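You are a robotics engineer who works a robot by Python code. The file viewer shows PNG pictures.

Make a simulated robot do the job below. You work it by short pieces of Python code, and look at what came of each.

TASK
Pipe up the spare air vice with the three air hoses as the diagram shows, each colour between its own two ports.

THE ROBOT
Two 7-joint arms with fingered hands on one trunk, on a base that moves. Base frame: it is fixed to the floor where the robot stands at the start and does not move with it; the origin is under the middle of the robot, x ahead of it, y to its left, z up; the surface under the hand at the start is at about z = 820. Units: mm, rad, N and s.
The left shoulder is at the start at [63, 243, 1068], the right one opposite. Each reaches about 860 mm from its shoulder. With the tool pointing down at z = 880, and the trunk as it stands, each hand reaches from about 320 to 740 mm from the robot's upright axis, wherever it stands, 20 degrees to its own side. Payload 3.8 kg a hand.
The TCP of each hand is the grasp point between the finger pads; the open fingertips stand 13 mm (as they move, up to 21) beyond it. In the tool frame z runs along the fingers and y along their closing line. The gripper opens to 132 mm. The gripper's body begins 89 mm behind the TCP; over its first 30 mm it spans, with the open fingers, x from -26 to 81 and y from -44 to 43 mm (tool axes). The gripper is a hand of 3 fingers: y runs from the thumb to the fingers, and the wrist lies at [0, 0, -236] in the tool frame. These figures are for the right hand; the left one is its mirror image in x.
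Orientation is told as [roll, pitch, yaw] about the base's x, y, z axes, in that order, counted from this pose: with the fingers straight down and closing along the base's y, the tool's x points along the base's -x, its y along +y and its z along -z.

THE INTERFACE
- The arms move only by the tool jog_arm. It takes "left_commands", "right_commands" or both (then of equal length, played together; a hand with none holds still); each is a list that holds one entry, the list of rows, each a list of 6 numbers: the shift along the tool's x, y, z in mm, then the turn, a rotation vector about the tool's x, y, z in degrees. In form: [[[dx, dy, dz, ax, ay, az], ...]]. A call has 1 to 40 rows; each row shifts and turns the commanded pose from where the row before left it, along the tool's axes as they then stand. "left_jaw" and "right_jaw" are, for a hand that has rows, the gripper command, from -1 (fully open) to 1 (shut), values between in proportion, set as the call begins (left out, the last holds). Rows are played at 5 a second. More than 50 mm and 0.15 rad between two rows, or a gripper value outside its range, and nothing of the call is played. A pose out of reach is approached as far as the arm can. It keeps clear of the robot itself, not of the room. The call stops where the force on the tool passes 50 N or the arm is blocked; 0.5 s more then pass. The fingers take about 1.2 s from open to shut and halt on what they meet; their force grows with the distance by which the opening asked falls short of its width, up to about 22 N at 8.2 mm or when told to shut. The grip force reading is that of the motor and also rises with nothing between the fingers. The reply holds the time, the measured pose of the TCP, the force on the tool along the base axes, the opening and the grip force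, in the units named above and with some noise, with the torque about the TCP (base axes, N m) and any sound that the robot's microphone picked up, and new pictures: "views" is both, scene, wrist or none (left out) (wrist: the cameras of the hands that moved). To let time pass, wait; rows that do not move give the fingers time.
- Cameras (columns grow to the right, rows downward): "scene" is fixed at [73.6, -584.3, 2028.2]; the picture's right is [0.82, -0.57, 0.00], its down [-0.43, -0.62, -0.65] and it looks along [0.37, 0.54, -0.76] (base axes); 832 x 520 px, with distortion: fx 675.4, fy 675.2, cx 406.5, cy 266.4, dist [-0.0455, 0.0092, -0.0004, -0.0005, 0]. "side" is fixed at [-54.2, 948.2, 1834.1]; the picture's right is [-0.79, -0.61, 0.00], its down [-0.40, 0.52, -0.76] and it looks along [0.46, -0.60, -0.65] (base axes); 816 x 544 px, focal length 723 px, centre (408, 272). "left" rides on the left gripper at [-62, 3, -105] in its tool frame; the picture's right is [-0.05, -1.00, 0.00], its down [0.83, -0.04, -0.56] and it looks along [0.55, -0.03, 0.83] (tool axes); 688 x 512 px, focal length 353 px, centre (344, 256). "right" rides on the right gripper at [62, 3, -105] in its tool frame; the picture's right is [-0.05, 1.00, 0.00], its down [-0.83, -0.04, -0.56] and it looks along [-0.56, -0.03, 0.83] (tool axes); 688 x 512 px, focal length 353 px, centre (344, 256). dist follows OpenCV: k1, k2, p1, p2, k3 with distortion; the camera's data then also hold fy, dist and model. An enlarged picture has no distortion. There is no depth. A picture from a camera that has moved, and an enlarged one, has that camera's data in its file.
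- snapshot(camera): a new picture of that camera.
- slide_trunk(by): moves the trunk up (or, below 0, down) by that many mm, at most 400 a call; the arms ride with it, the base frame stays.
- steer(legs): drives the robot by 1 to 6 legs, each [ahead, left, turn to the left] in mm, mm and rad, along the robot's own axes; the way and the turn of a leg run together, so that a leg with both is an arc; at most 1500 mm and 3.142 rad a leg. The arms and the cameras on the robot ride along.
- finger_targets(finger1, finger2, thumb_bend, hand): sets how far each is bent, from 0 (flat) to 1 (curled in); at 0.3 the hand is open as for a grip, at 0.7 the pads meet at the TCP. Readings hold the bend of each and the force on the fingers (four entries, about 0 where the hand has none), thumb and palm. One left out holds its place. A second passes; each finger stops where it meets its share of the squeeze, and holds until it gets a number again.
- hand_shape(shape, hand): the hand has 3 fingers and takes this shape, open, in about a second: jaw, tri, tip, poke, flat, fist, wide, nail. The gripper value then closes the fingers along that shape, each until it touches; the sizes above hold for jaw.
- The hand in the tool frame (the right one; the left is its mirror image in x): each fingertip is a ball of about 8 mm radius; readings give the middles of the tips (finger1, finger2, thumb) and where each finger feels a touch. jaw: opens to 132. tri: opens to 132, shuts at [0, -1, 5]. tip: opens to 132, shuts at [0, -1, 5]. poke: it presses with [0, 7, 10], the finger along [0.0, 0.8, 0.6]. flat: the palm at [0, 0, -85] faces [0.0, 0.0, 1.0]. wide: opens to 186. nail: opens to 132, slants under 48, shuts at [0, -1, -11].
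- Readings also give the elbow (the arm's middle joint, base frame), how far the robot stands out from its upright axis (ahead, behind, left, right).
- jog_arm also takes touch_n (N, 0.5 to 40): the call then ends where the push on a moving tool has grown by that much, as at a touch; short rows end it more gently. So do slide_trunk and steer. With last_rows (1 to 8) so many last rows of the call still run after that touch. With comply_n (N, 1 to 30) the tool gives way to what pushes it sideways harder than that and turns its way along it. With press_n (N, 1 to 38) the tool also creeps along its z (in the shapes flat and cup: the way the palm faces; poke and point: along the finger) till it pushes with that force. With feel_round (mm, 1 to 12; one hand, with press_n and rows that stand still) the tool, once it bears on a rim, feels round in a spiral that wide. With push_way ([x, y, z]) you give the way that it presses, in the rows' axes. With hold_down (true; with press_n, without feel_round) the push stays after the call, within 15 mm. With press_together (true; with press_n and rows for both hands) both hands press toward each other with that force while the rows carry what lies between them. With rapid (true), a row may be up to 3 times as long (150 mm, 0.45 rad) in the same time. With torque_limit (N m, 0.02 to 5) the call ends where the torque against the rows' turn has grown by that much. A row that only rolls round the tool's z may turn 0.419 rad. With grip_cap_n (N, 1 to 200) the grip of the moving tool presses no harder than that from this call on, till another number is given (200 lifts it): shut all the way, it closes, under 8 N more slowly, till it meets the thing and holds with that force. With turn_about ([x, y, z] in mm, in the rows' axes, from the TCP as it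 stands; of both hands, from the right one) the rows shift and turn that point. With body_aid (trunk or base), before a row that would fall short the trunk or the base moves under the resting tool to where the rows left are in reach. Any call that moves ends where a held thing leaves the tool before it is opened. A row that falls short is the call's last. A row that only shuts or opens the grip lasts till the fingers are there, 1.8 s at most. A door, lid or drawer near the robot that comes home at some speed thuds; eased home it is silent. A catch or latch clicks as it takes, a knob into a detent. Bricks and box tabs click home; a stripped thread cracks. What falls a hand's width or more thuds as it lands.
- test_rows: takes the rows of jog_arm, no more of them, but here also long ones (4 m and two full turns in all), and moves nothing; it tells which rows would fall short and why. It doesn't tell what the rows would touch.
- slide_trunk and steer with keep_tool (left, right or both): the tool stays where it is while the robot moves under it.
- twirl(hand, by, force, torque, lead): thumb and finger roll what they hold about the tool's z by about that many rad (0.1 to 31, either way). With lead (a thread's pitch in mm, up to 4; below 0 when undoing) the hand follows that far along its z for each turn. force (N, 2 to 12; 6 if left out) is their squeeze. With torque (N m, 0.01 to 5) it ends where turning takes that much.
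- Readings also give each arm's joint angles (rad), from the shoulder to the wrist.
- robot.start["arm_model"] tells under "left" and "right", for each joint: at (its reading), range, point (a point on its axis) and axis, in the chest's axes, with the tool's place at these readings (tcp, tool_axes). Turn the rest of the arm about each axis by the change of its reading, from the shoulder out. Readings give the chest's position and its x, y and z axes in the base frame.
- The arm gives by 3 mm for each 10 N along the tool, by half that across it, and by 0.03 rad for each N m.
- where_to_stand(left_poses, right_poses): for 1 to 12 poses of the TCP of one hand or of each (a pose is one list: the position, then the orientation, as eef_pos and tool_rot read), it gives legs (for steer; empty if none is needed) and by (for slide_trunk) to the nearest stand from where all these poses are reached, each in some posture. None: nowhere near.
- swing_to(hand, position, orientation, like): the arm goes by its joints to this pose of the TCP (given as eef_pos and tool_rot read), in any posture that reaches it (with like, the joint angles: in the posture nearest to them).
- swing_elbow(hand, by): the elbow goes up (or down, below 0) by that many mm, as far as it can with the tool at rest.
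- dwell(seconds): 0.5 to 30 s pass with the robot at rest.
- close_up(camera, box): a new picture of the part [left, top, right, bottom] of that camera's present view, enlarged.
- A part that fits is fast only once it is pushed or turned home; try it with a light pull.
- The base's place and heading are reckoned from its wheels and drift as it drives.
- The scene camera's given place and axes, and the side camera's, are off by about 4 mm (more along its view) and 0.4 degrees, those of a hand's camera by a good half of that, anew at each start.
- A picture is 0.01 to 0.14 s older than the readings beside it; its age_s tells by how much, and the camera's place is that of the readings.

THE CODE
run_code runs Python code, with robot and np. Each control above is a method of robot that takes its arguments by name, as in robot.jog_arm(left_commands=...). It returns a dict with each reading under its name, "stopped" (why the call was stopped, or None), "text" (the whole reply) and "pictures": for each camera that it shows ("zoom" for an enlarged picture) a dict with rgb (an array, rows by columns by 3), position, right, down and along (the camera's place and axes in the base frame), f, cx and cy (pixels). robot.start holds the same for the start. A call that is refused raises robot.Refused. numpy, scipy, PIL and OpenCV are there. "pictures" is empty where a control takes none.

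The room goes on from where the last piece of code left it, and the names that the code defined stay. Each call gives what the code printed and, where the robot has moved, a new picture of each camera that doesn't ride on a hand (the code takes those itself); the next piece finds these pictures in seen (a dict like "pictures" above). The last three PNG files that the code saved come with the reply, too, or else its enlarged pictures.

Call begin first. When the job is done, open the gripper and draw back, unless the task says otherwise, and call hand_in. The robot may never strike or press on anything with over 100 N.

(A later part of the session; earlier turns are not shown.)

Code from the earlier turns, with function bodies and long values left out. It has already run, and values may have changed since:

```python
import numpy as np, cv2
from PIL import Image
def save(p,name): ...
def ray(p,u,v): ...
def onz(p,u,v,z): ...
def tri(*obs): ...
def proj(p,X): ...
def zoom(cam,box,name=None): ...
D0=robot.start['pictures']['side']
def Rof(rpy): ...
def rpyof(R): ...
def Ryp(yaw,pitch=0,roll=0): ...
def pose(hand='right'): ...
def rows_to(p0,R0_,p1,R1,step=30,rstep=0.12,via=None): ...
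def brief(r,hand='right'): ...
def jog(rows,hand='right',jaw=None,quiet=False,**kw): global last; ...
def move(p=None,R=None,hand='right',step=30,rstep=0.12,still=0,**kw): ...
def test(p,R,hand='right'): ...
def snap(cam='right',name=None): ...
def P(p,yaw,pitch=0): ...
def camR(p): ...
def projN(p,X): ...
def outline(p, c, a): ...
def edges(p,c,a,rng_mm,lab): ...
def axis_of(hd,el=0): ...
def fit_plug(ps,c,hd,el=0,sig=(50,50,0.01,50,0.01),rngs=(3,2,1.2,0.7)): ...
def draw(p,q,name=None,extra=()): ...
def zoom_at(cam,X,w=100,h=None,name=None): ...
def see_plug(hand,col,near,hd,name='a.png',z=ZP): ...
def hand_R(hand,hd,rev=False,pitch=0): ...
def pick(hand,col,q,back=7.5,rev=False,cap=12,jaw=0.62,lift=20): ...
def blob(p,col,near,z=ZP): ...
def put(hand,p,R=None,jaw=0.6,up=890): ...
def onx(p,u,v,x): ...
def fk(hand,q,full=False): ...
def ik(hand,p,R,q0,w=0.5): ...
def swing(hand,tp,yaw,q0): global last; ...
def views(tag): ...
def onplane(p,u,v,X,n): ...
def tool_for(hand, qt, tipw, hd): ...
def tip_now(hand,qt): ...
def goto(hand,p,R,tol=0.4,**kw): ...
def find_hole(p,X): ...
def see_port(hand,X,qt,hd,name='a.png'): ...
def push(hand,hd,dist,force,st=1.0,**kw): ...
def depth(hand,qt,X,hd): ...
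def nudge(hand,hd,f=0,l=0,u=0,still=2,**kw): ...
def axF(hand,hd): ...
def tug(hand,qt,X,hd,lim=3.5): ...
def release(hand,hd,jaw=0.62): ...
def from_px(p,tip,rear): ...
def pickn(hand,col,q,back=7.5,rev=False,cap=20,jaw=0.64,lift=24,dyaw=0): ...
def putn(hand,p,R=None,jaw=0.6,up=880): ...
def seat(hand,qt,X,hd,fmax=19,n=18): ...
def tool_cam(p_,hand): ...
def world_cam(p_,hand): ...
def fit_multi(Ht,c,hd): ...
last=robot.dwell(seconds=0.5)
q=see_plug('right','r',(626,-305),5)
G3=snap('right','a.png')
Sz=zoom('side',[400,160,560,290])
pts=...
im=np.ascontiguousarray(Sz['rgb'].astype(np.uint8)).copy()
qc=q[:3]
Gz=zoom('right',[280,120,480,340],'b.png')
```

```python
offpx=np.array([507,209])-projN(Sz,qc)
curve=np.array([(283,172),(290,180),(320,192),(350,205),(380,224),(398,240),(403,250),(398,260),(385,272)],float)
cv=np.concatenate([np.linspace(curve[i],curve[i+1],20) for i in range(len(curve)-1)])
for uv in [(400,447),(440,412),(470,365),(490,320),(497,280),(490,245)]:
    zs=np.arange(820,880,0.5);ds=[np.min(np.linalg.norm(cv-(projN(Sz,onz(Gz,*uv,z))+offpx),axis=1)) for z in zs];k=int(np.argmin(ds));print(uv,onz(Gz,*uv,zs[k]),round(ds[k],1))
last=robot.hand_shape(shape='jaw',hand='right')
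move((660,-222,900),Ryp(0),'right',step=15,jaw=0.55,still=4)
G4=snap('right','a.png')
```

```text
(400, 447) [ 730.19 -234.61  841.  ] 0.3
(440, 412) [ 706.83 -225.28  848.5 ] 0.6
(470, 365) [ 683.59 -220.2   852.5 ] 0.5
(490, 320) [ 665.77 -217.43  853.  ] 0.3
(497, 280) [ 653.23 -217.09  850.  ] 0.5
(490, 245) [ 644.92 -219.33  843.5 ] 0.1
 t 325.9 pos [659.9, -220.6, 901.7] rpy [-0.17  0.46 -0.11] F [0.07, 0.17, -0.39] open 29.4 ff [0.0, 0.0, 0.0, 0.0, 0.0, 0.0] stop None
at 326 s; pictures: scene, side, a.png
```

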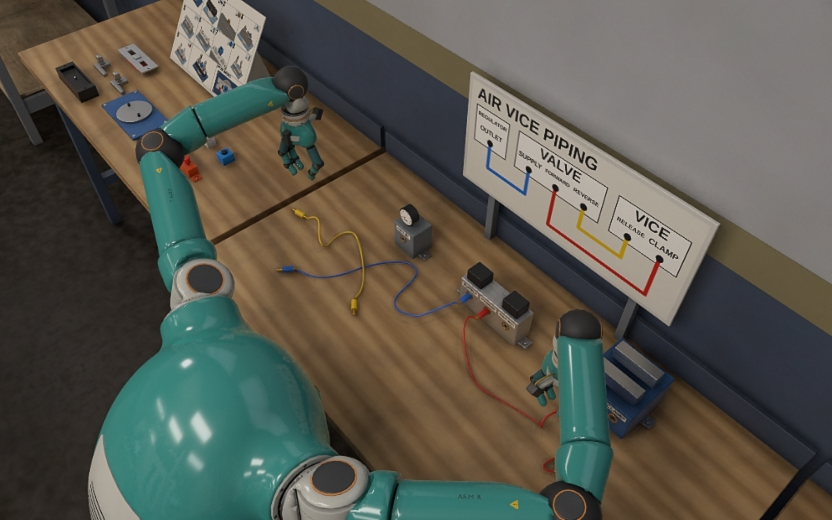

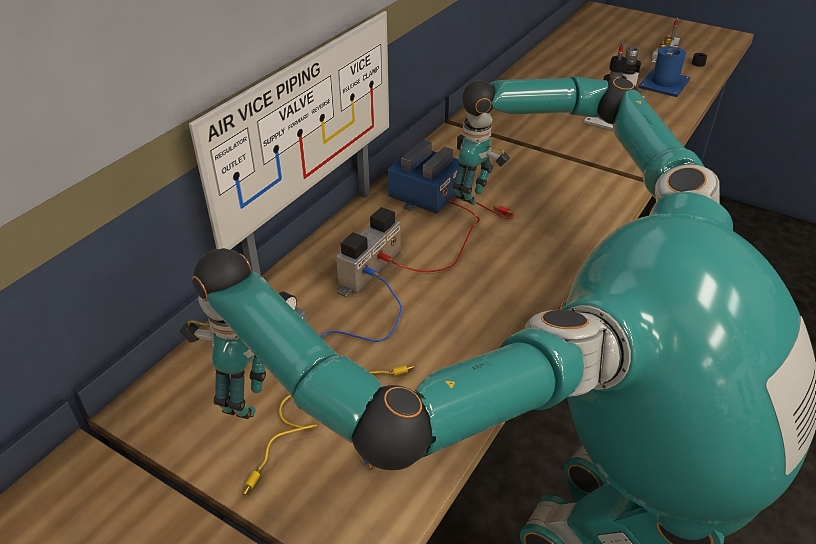

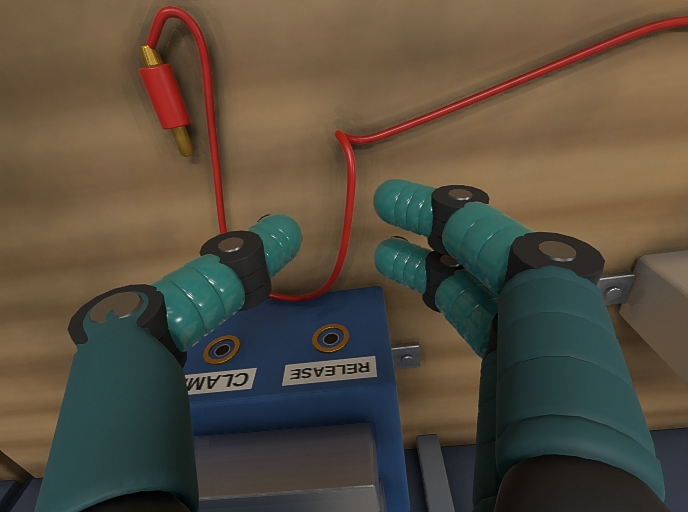

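```python
G4z=zoom('right',[290,120,400,310])
hsv=cv2.cvtColor(G4z['rgb'].astype(np.uint8),cv2.COLOR_RGB2HSV).astype(int)
m=(((hsv[...,0]<6)|(hsv[...,0]>170))&(hsv[...,1]>130)).astype(np.uint8);dt=cv2.distanceTransform(m,cv2.DIST_L2,5)
for uv in [(400,447),(440,412),(470,365),(490,320)]:
    zs=np.arange(825,875,0.5);v=[]
    for z in zs:
        u=projN(G4z,onz(Gz,*uv,z));v.append(dt[int(u[1]),int(u[0])] if 0<=u[0]<dt.shape[1] and 0<=u[1]<dt.shape[0] else 0)
    print(uv,onz(Gz,*uv,zs[int(np.argmax(v))]),max(v))
move((680,-218,875),Ryp(-10),'right',step=10,quiet=True)
move((680,-218,853),Ryp(-10),'right',step=8,still=2)
zoom('right',[240,170,450,330],'a.png')
jog([[0]*6]*3,'right',jaw=1.0,grip_cap_n=5);print(last['right_fingertips'],last.get('right_touch'))
zoom('right',[240,170,450,330],'b.png')
```

```text
(400, 447) [ 732.04 -234.07  839.  ] 8.4
(440, 412) [ 708.1  -224.79  847.  ] 9.7876
(470, 365) [ 684.71 -219.67  851.  ] 10.196899
(490, 320) [ 666.11 -217.24  852.5 ] 11.0
 t 328.3 pos [679.2, -219.4, 851.9] rpy [ -0.06   0.   -10.14] F [0.12, -0.23, -0.19] open 30.3 ff [0.1, 0.1, 0.0, 0.0, 0.1, 0.0] stop None
 t 330.4 pos [679.2, -219.3, 852.2] rpy [ -0.06   0.   -10.14] F [0.15, -0.15, 0.01] open 0.1 ff [0.0, 0.0, 0.1, 0.0, 0.0, 0.0] stop None
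[[12.6, 1.4, 7.0], [-12.4, 2.8, 6.1], [0.0, -6.7, 5.6]] None
at 330 s; pictures: scene, side, a.png, b.png
```

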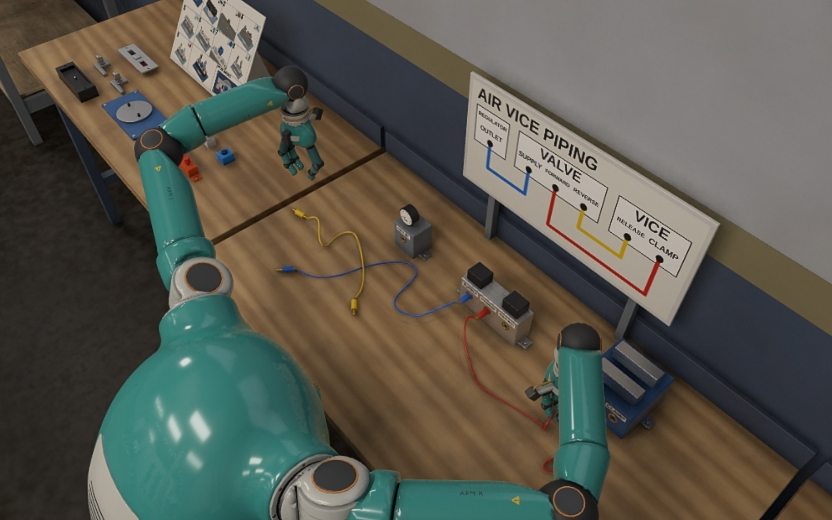

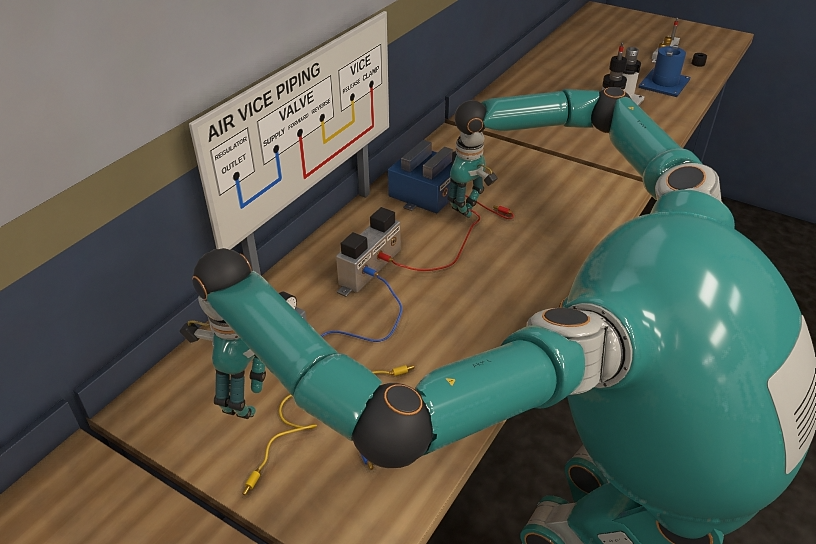

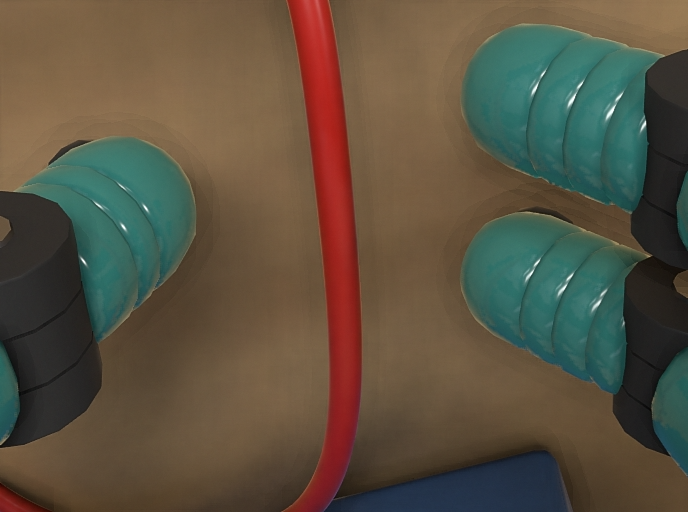

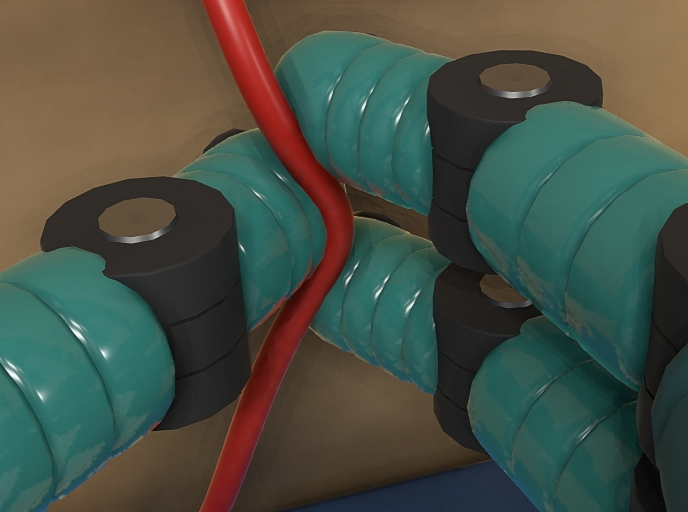

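```python
move((620,-200,865),Ryp(-50),'right',step=12,touch_n=3,quiet=True)
move((520,-180,860),Ryp(-85),'right',step=12,touch_n=3,quiet=True)
move((440,-165,845),Ryp(-85),'right',step=12,touch_n=3,still=2);print(last['right_joint angles'])
zoom('side',[400,160,620,330],'a.png');zoom('scene',[400,270,760,520],'b.png')
```

```text
t 342.7 pos [439.8, -164.3, 846.0] rpy [ -0.17  -0.06 -85.08] F [0.3, 0.0, 0.12] open 0.1 ff [0.0, 0.1, 0.0, 0.0, 0.0, 0.0] stop None
[1.19, 1.037, -0.517, 2.512, 1.522, -2.002, 1.485]
at 343 s; pictures: scene, side, a.png, b.png
```

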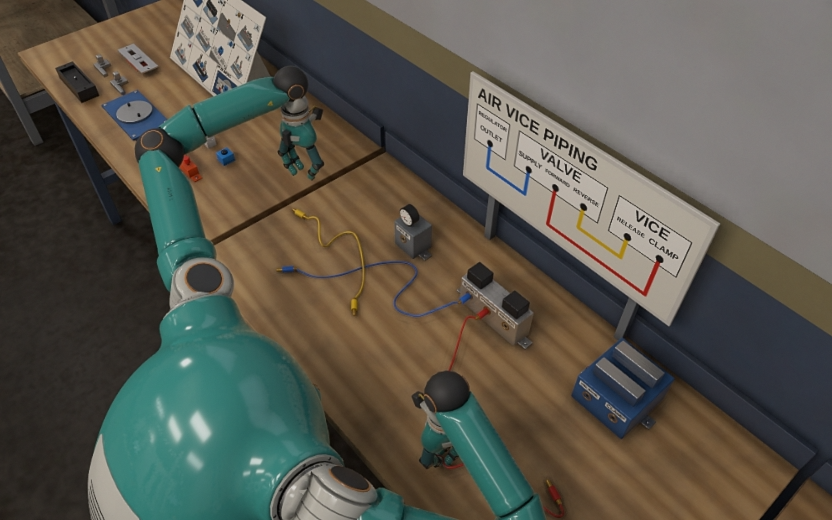

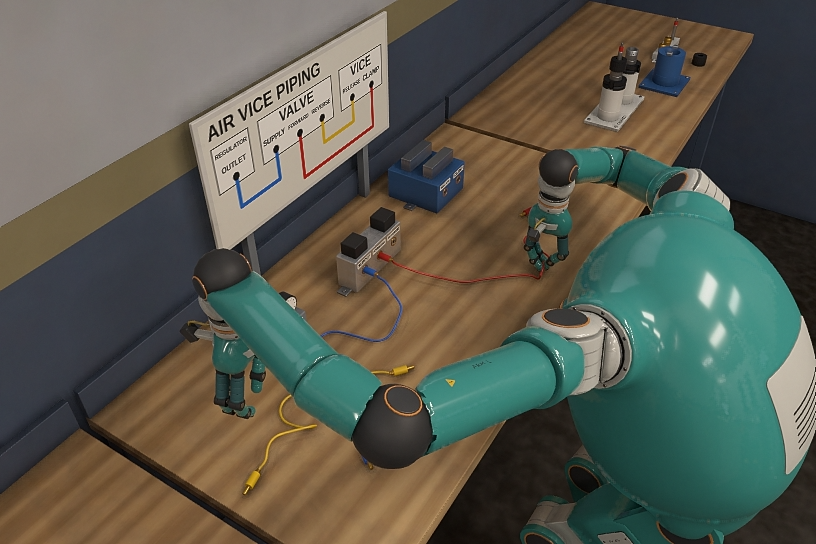

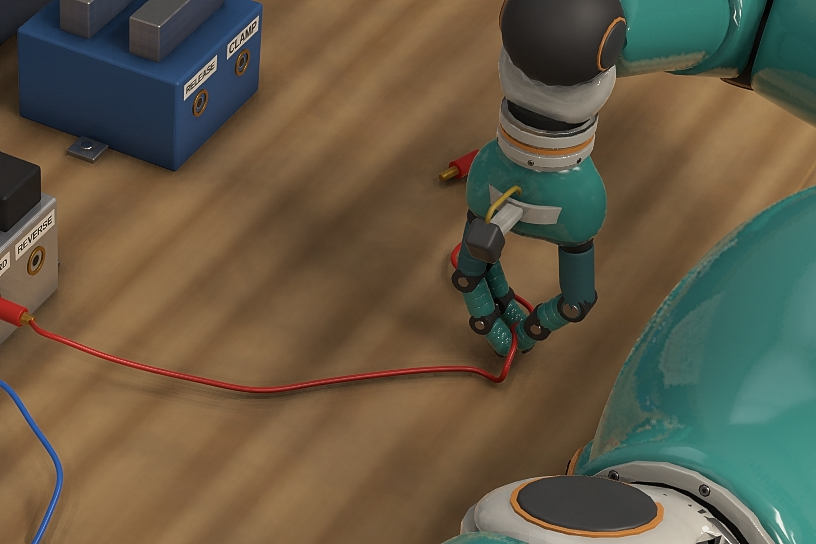

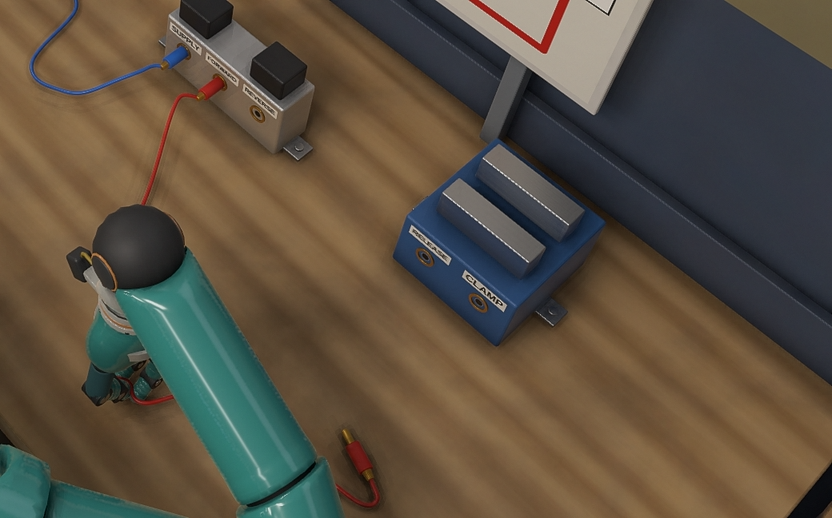

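```python
jog([[0]*6]*3,'right',jaw=0.5)
move((470,-170,900),Ryp(-70),'right',step=12,quiet=True)
Sc=zoom('scene',[400,270,760,520])
q=from_px(Sc,(345,430),(370,480));print(q)
move((540,-335,930),Ryp(60),'right',step=20,jaw=-0.3,still=3);print(last['right_joint angles'])
G5=snap('right','a.png');zoom('side',[400,160,620,330],'b.png')
```

```text
t 344.2 pos [439.8, -164.2, 846.0] rpy [ -0.17  -0.06 -85.08] F [-0.13, 0.01, 0.06] open 32.7 ff [0.1, 0.0, 0.0, 0.0, 0.1, 0.1] stop None
[ 574.18 -341.39  827.     74.07    0.  ]
 t 350.5 pos [542.8, -336.9, 933.0] rpy [ 0.    0.23 59.93] F [-0.13, 0.15, -0.04] open 85.0 ff [0.1, 0.0, 0.0, 0.1, 0.0, 0.1] stop None
[1.15, 1.63, -0.396, 2.032, 1.756, -1.766, -1.843]
at 351 s; pictures: scene, side, a.png, b.png
```

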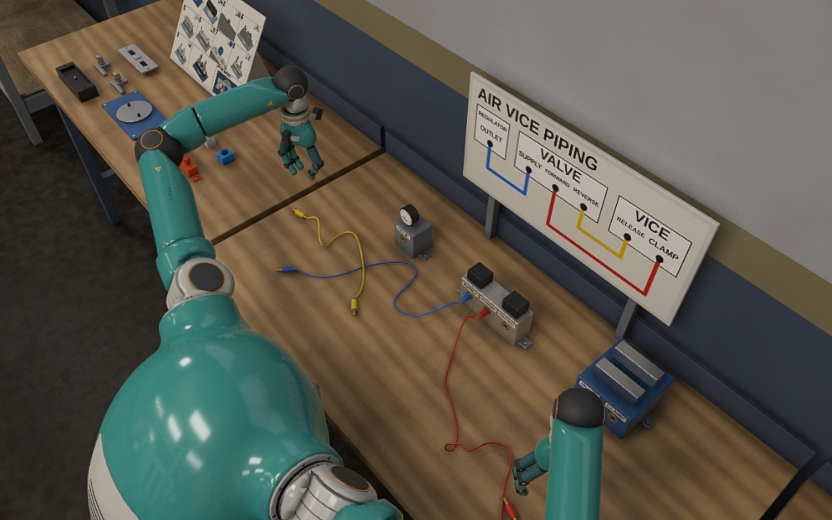

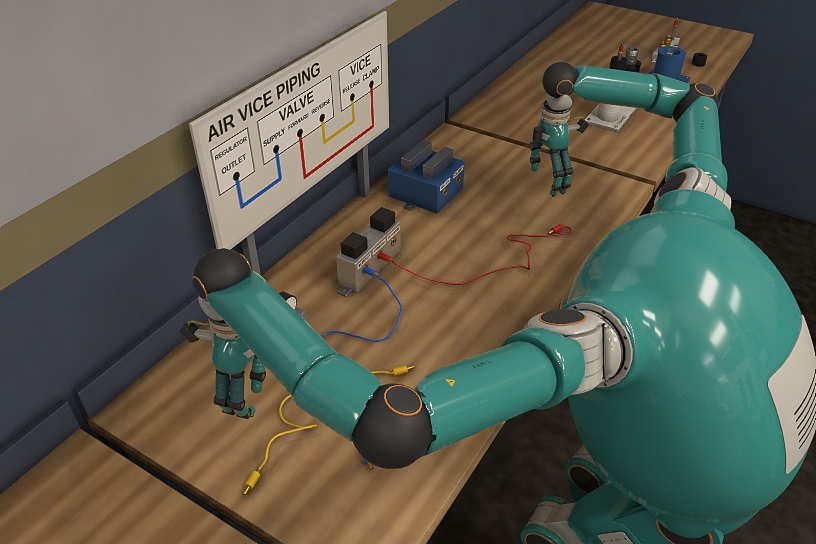

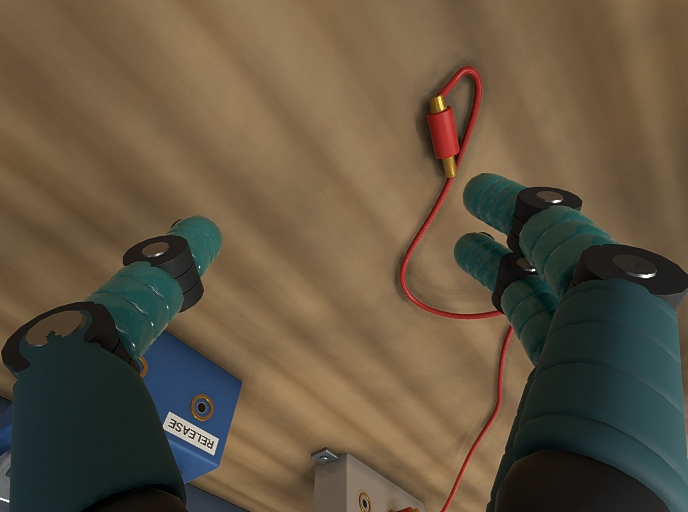

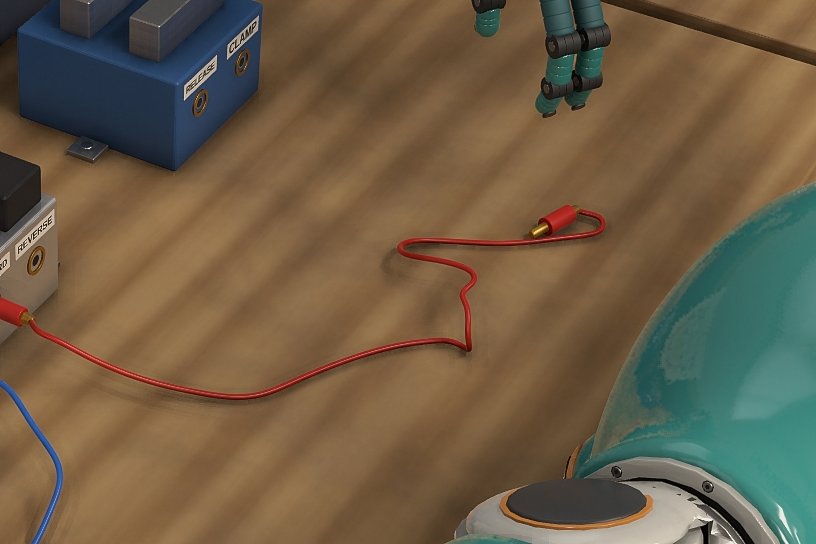

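```python
q=from_px(G5,(450,177),(437,97));print(q)
a=axis_of(q[3]);g=q[:3]-2*a
test((g[0],g[1],835),Ryp(q[3]),'right')
move((g[0],g[1],870),Ryp(q[3]),'right',step=15,jaw=0.35,still=3);print(last['right_joint angles'])
q=see_plug('right','r',q[:3],q[3])
```

```text
[ 490.42 -311.59  827.     74.86    0.  ]
every row is in reach
right fingertips at the last pose, as now bent (base frame): [[437.0, -311.0, 829.0], [444.0, -288.0, 828.0], [539.0, -326.0, 830.0]]
 t 352.4 pos [488.3, -310.9, 869.7] rpy [ 0.17  0.23 74.71] F [0.08, 0.0, -0.42] open 43.1 ff [0.0, 0.0, 0.0, 0.1, 0.1, 0.0] stop None
[0.908, 1.733, -0.374, 2.283, 1.71, -1.518, -1.97]
plug [ 489.27 -310.23  827.     76.61    0.  ] blob [ 489.55 -308.76  827.  ]
at 352 s; pictures: scene, side, a.png
```

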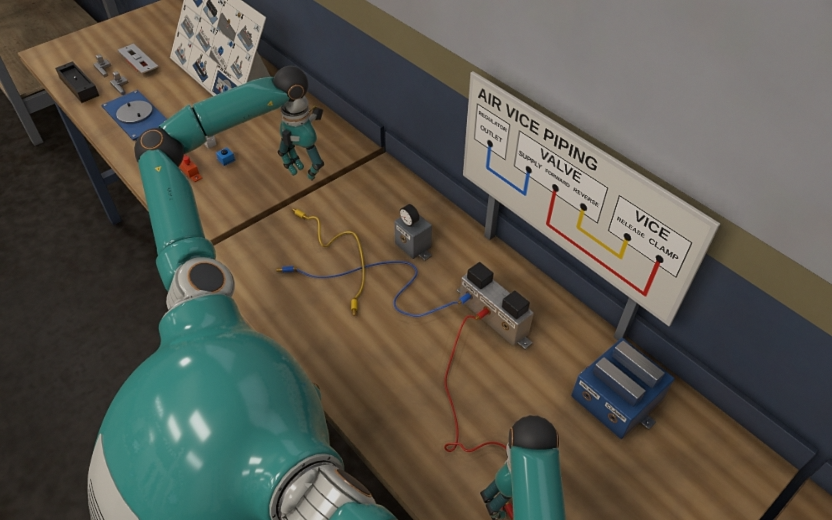

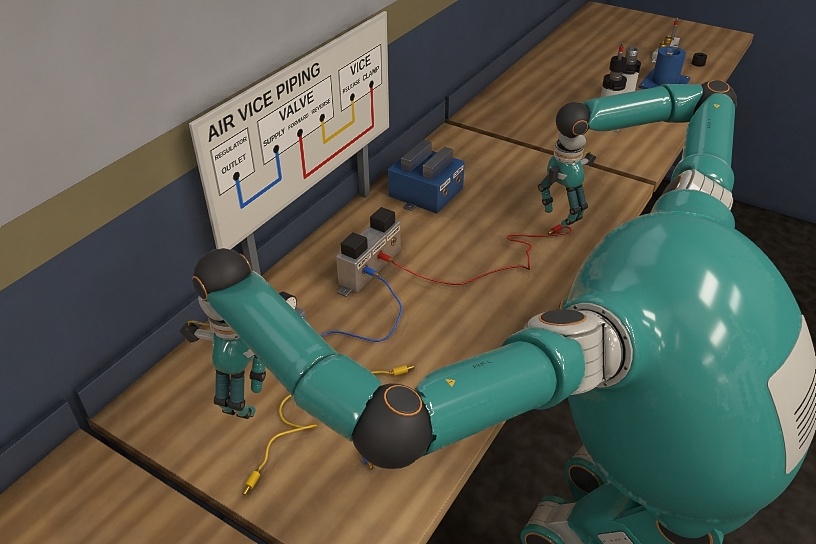

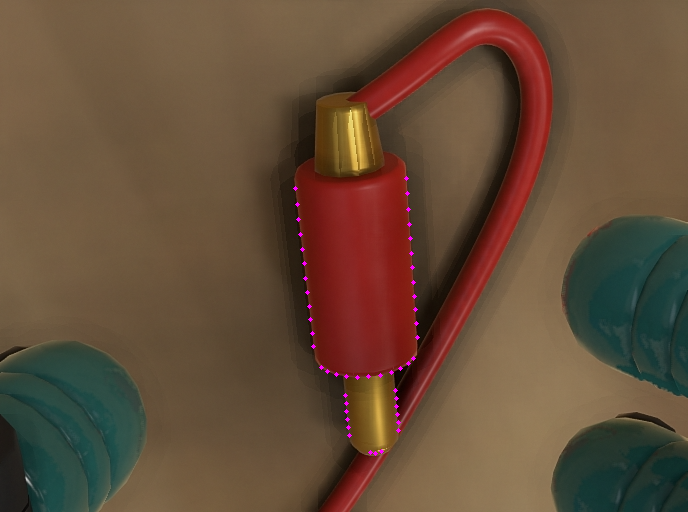

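```python
g=q[:3]
move((g[0],g[1],843),Ryp(q[3]),'right',step=10,still=2,quiet=True)
jog([[0,0,1.5,0,0,0]]*8,'right',touch_n=3,quiet=True)
jog([[0,0,-0.5,0,0,0]],'right',quiet=True)
zoom('right',[220,150,470,336],'a.png')
jog([[0]*6]*3,'right',jaw=1.0,grip_cap_n=8);print(last['right_fingertips'],last.get('right_touch'))
jog([[0,0,-6,0,0,0]]*8+[[0]*6]*2,'right');print(last['right_fingertips'],last.get('right_touch'))
zoom('right',[220,150,470,336],'b.png')
c=proj(D0,pose('right')[0]);zoom('side',[c[0]-50,c[1]-30,c[0]+40,c[1]+40],'c.png')
```

```text
t 355.4 pos [490.1, -312.1, 835.9] rpy [ 0.    0.06 76.83] F [0.1, -0.9, 1.6] open 42.9 ff [0.0, 0.1, 0.0, 0.0, 0.0, 0.1] stop stopped in row 7 (right hand): the force on the tool changed by as much as was asked; the commanded pose now lies on the row's line, as far along as the tool got
   > stopped in row 7 (right hand): the force on the tool changed by as much as was asked; the commanded pose now lies on the row's line, as far along as the tool got
 t 358.4 pos [490.3, -312.1, 836.3] rpy [ 0.   -0.06 76.83] F [-0.68, 0.24, 1.5] open 9.3 ff [0.8, 3.1, 0.0, 0.1, 4.9, 0.1] stop None
[[12.1, 8.0, 4.5], [-12.6, 10.7, 4.7], [0.1, -16.6, 4.3]] [[10.5, 1.5, 6.8], [-7.6, 5.1, 7.5], [0.6, -10.9, 5.7]]
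 t 360.5 pos [490.3, -310.9, 882.3] rpy [ 0.   -0.06 76.83] F [0.03, 0.31, -0.06] open 8.1 ff [2.1, 3.8, 0.0, 0.0, 5.7, 0.0] stop None
[[12.5, 6.3, 5.1], [-12.0, 10.1, 5.4], [0.1, -16.6, 4.3]] [[9.7, 1.2, 6.9], [-9.1, 4.6, 6.9], [0.9, -10.8, 6.7]]
at 361 s; pictures: scene, side, a.png, b.png, c.png
```

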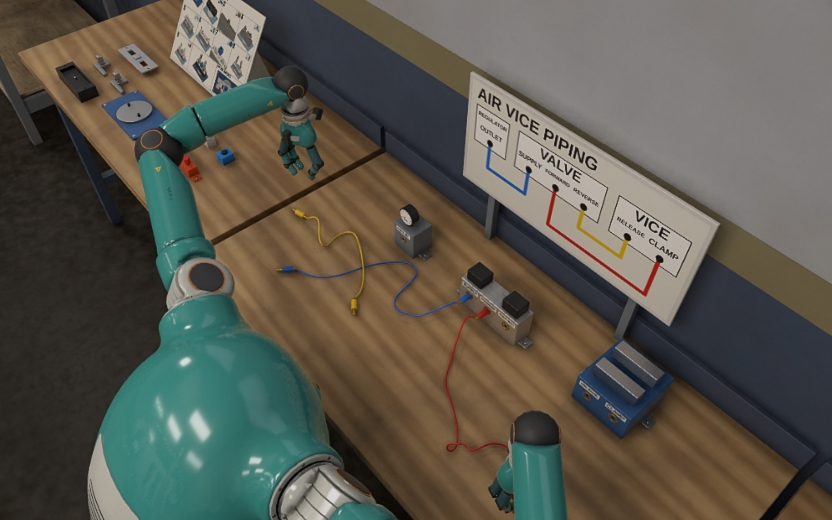

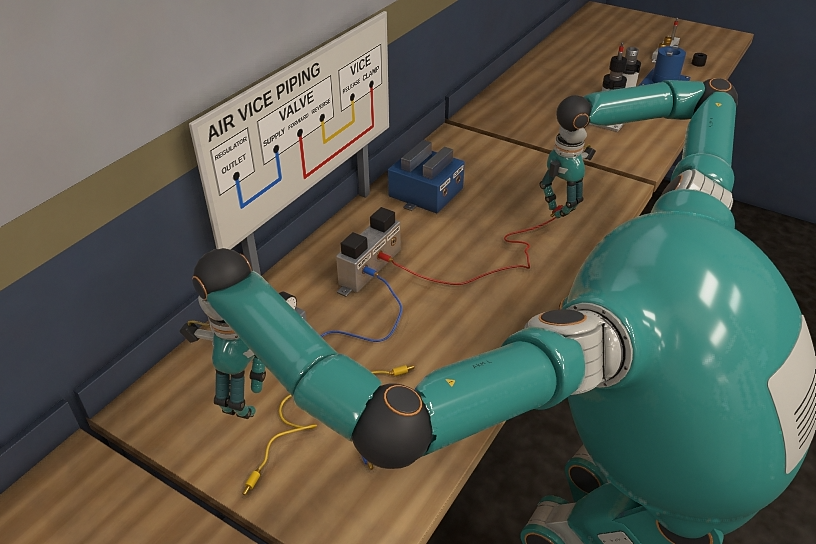

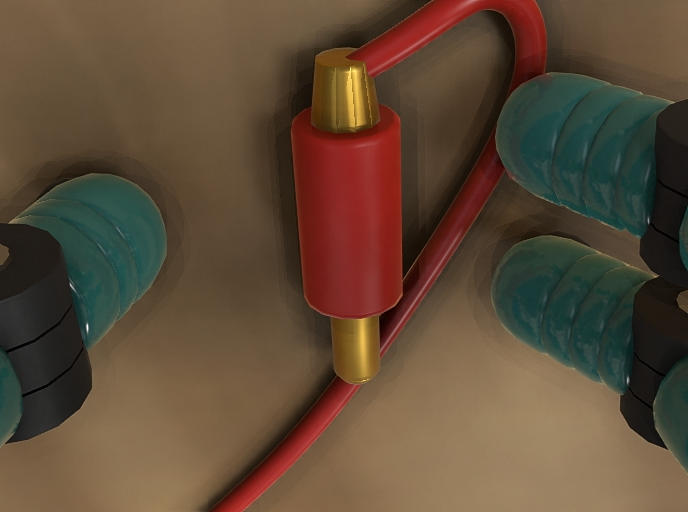

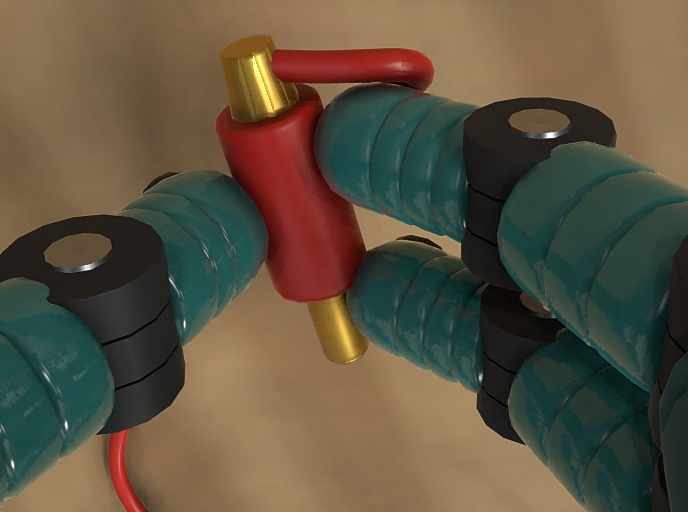

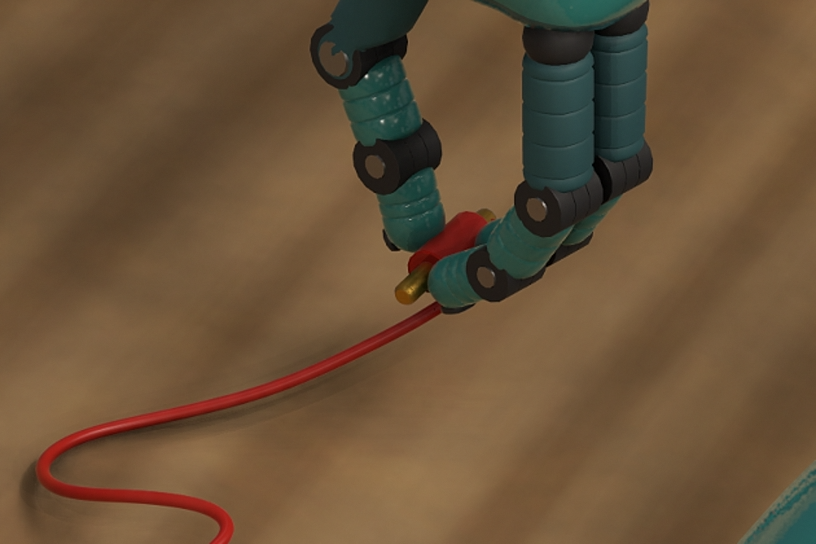

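```python
move((530,-390,885),Ryp(-20),'right',step=12,quiet=True);print(last['right_joint angles'])
move((560,-480,875),Ryp(-110),'right',step=12,quiet=True);print(last['right_joint angles'])
move((555,-570,865),Ryp(-115),'right',step=8,touch_n=2.5,still=2);print(last['right_joint angles'])
zoom('side',[360,100,640,300],'a.png');zoom('right',[170,60,520,330],'b.png')
```

```text
[0.831, 1.868, -0.379, 2.007, 1.805, -1.433, -0.667]
[0.792, 1.852, -0.424, 1.716, 1.803, -1.431, 0.607]
 t 371.4 pos [554.3, -570.2, 865.8] rpy [  -0.11   -0.29 -114.99] F [-0.12, 0.0, -0.08] open 8.1 ff [2.0, 3.7, 0.1, 0.0, 5.3, 0.0] stop None
[0.73, 1.85, -0.461, 1.435, 1.845, -1.41, 0.394]
at 371 s; pictures: scene, side, a.png, b.png
```

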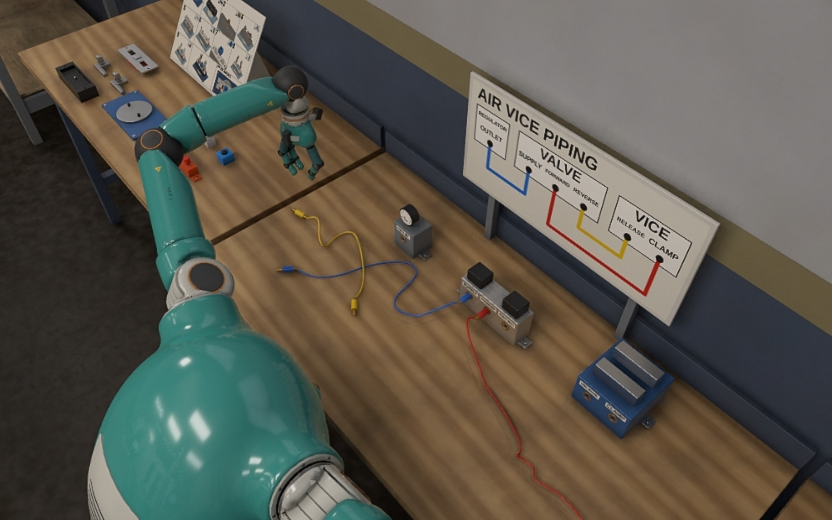

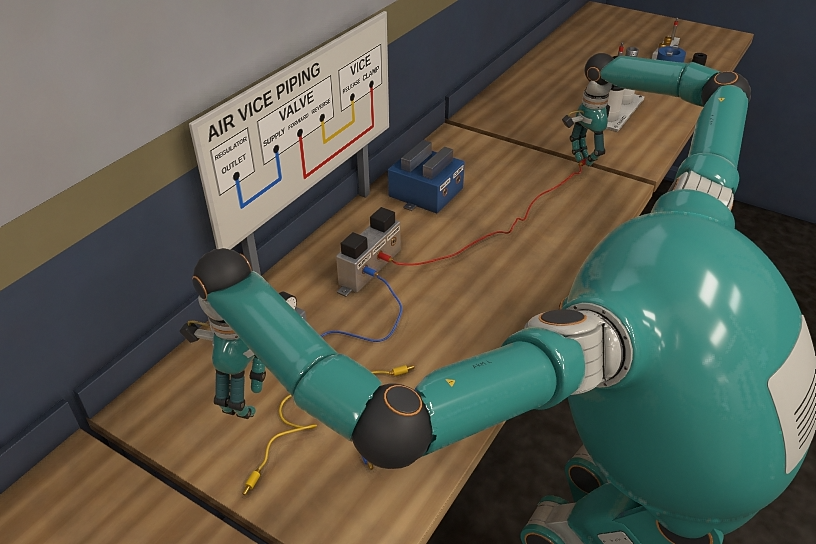

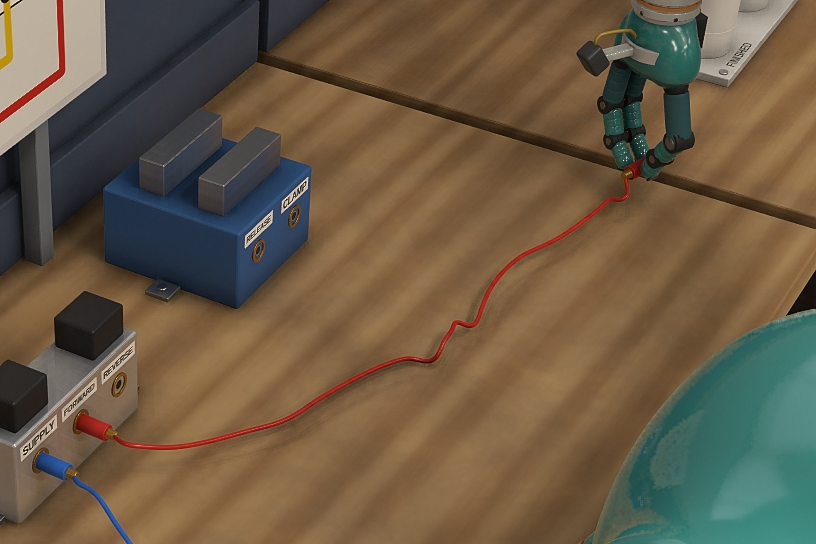

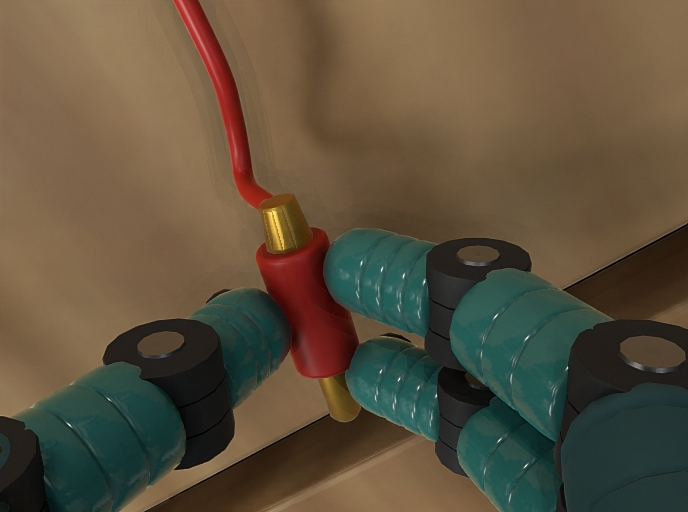

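```python
print(onz(D0,446,123,814),onz(D0,655,181,814))
move((545,-610,1000),Ryp(-115),'right',step=8,touch_n=2.0,still=0);print(last['right_joint angles'])
if not last['stopped']: move((535,-650,1010),None,'right',step=3,touch_n=2.0)
zoom('side',[360,60,660,290],'a.png')
```

```text
[ 983.76 -578.32  814.  ] [ 390.56 -658.77  814.  ]
 t 377.5 pos [544.5, -609.8, 998.9] rpy [  -0.11    0.11 -115.28] F [0.4, 1.8, -1.6] open 8.2 ff [1.8, 3.2, 0.1, 0.1, 4.9, 0.0] stop None
[0.995, 1.831, -0.319, 1.164, 1.716, -1.841, 0.237]
 t 379.9 pos [540.9, -629.9, 1006.5] rpy [  -0.11    0.   -115.28] F [-0.9, -0.1, -1.0] open 0.0 ff [0.1, 0.0, 0.0, 0.0, 0.0, 0.1] stop stopped in row 9 (right hand): the held thing left the tool; the commanded pose is now the measured one
   > stopped in row 9 (right hand): the held thing left the tool; the commanded pose is now the measured one
at 380 s; pictures: scene, side, a.png
```

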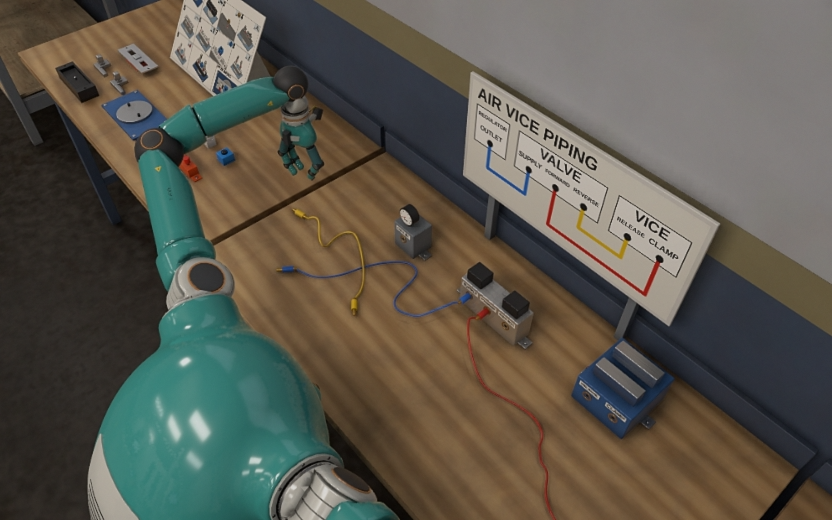

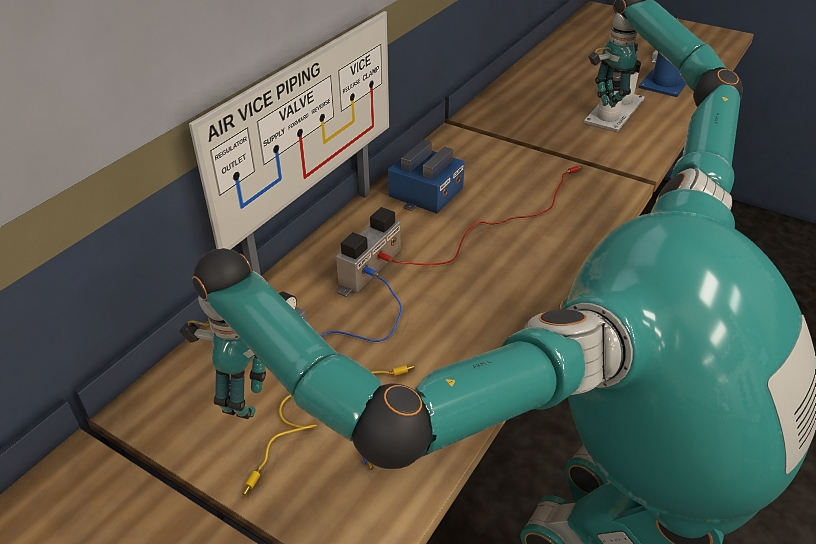

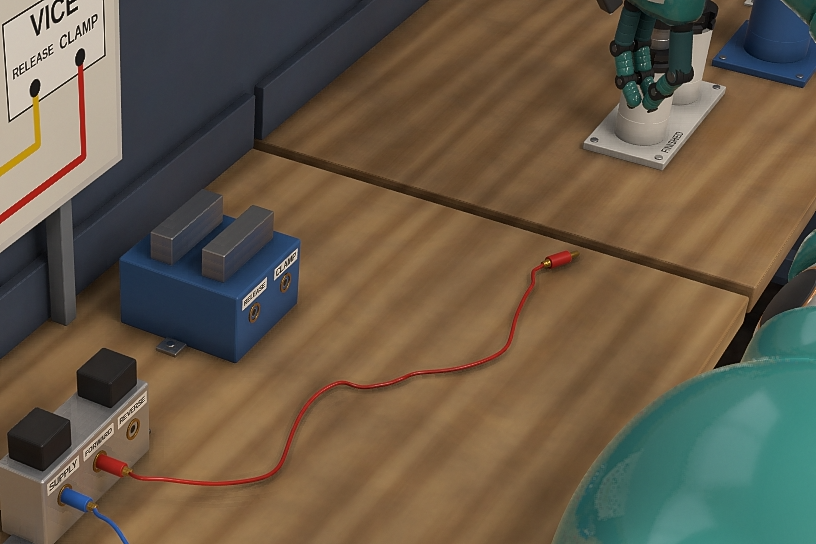

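```python
Sz=zoom('side',[545,150,605,190]);Sf=zoom('side',[360,60,660,290])
q=from_px(Sf,(578,254),(542,265));print(q)
zoom('scene',[445,275,515,335],'b.png')
last=robot.hand_shape(shape='nail',hand='right')
move((q[0],q[1]+5,900),Ryp(q[3]),'right',step=20,jaw=0.64,quiet=True)
move((q[0],q[1]+5,860),Ryp(q[3]),'right',step=15,still=3);print(last['right_joint angles'])
G6=snap('right','a.png')
```

```text
[ 571.52 -558.1   827.   -115.31    0.  ]
 t 384.1 pos [572.8, -555.0, 859.1] rpy [  -0.11    0.11 -115.28] F [0.41, -0.24, 0.24] open 23.8 ff [0.0, 0.0, 0.0, 0.1, 0.1, 0.0] stop None
[0.759, 1.731, -0.365, 1.422, 1.719, -1.504, 0.459]
at 384 s; pictures: scene, side, b.png, a.png
```

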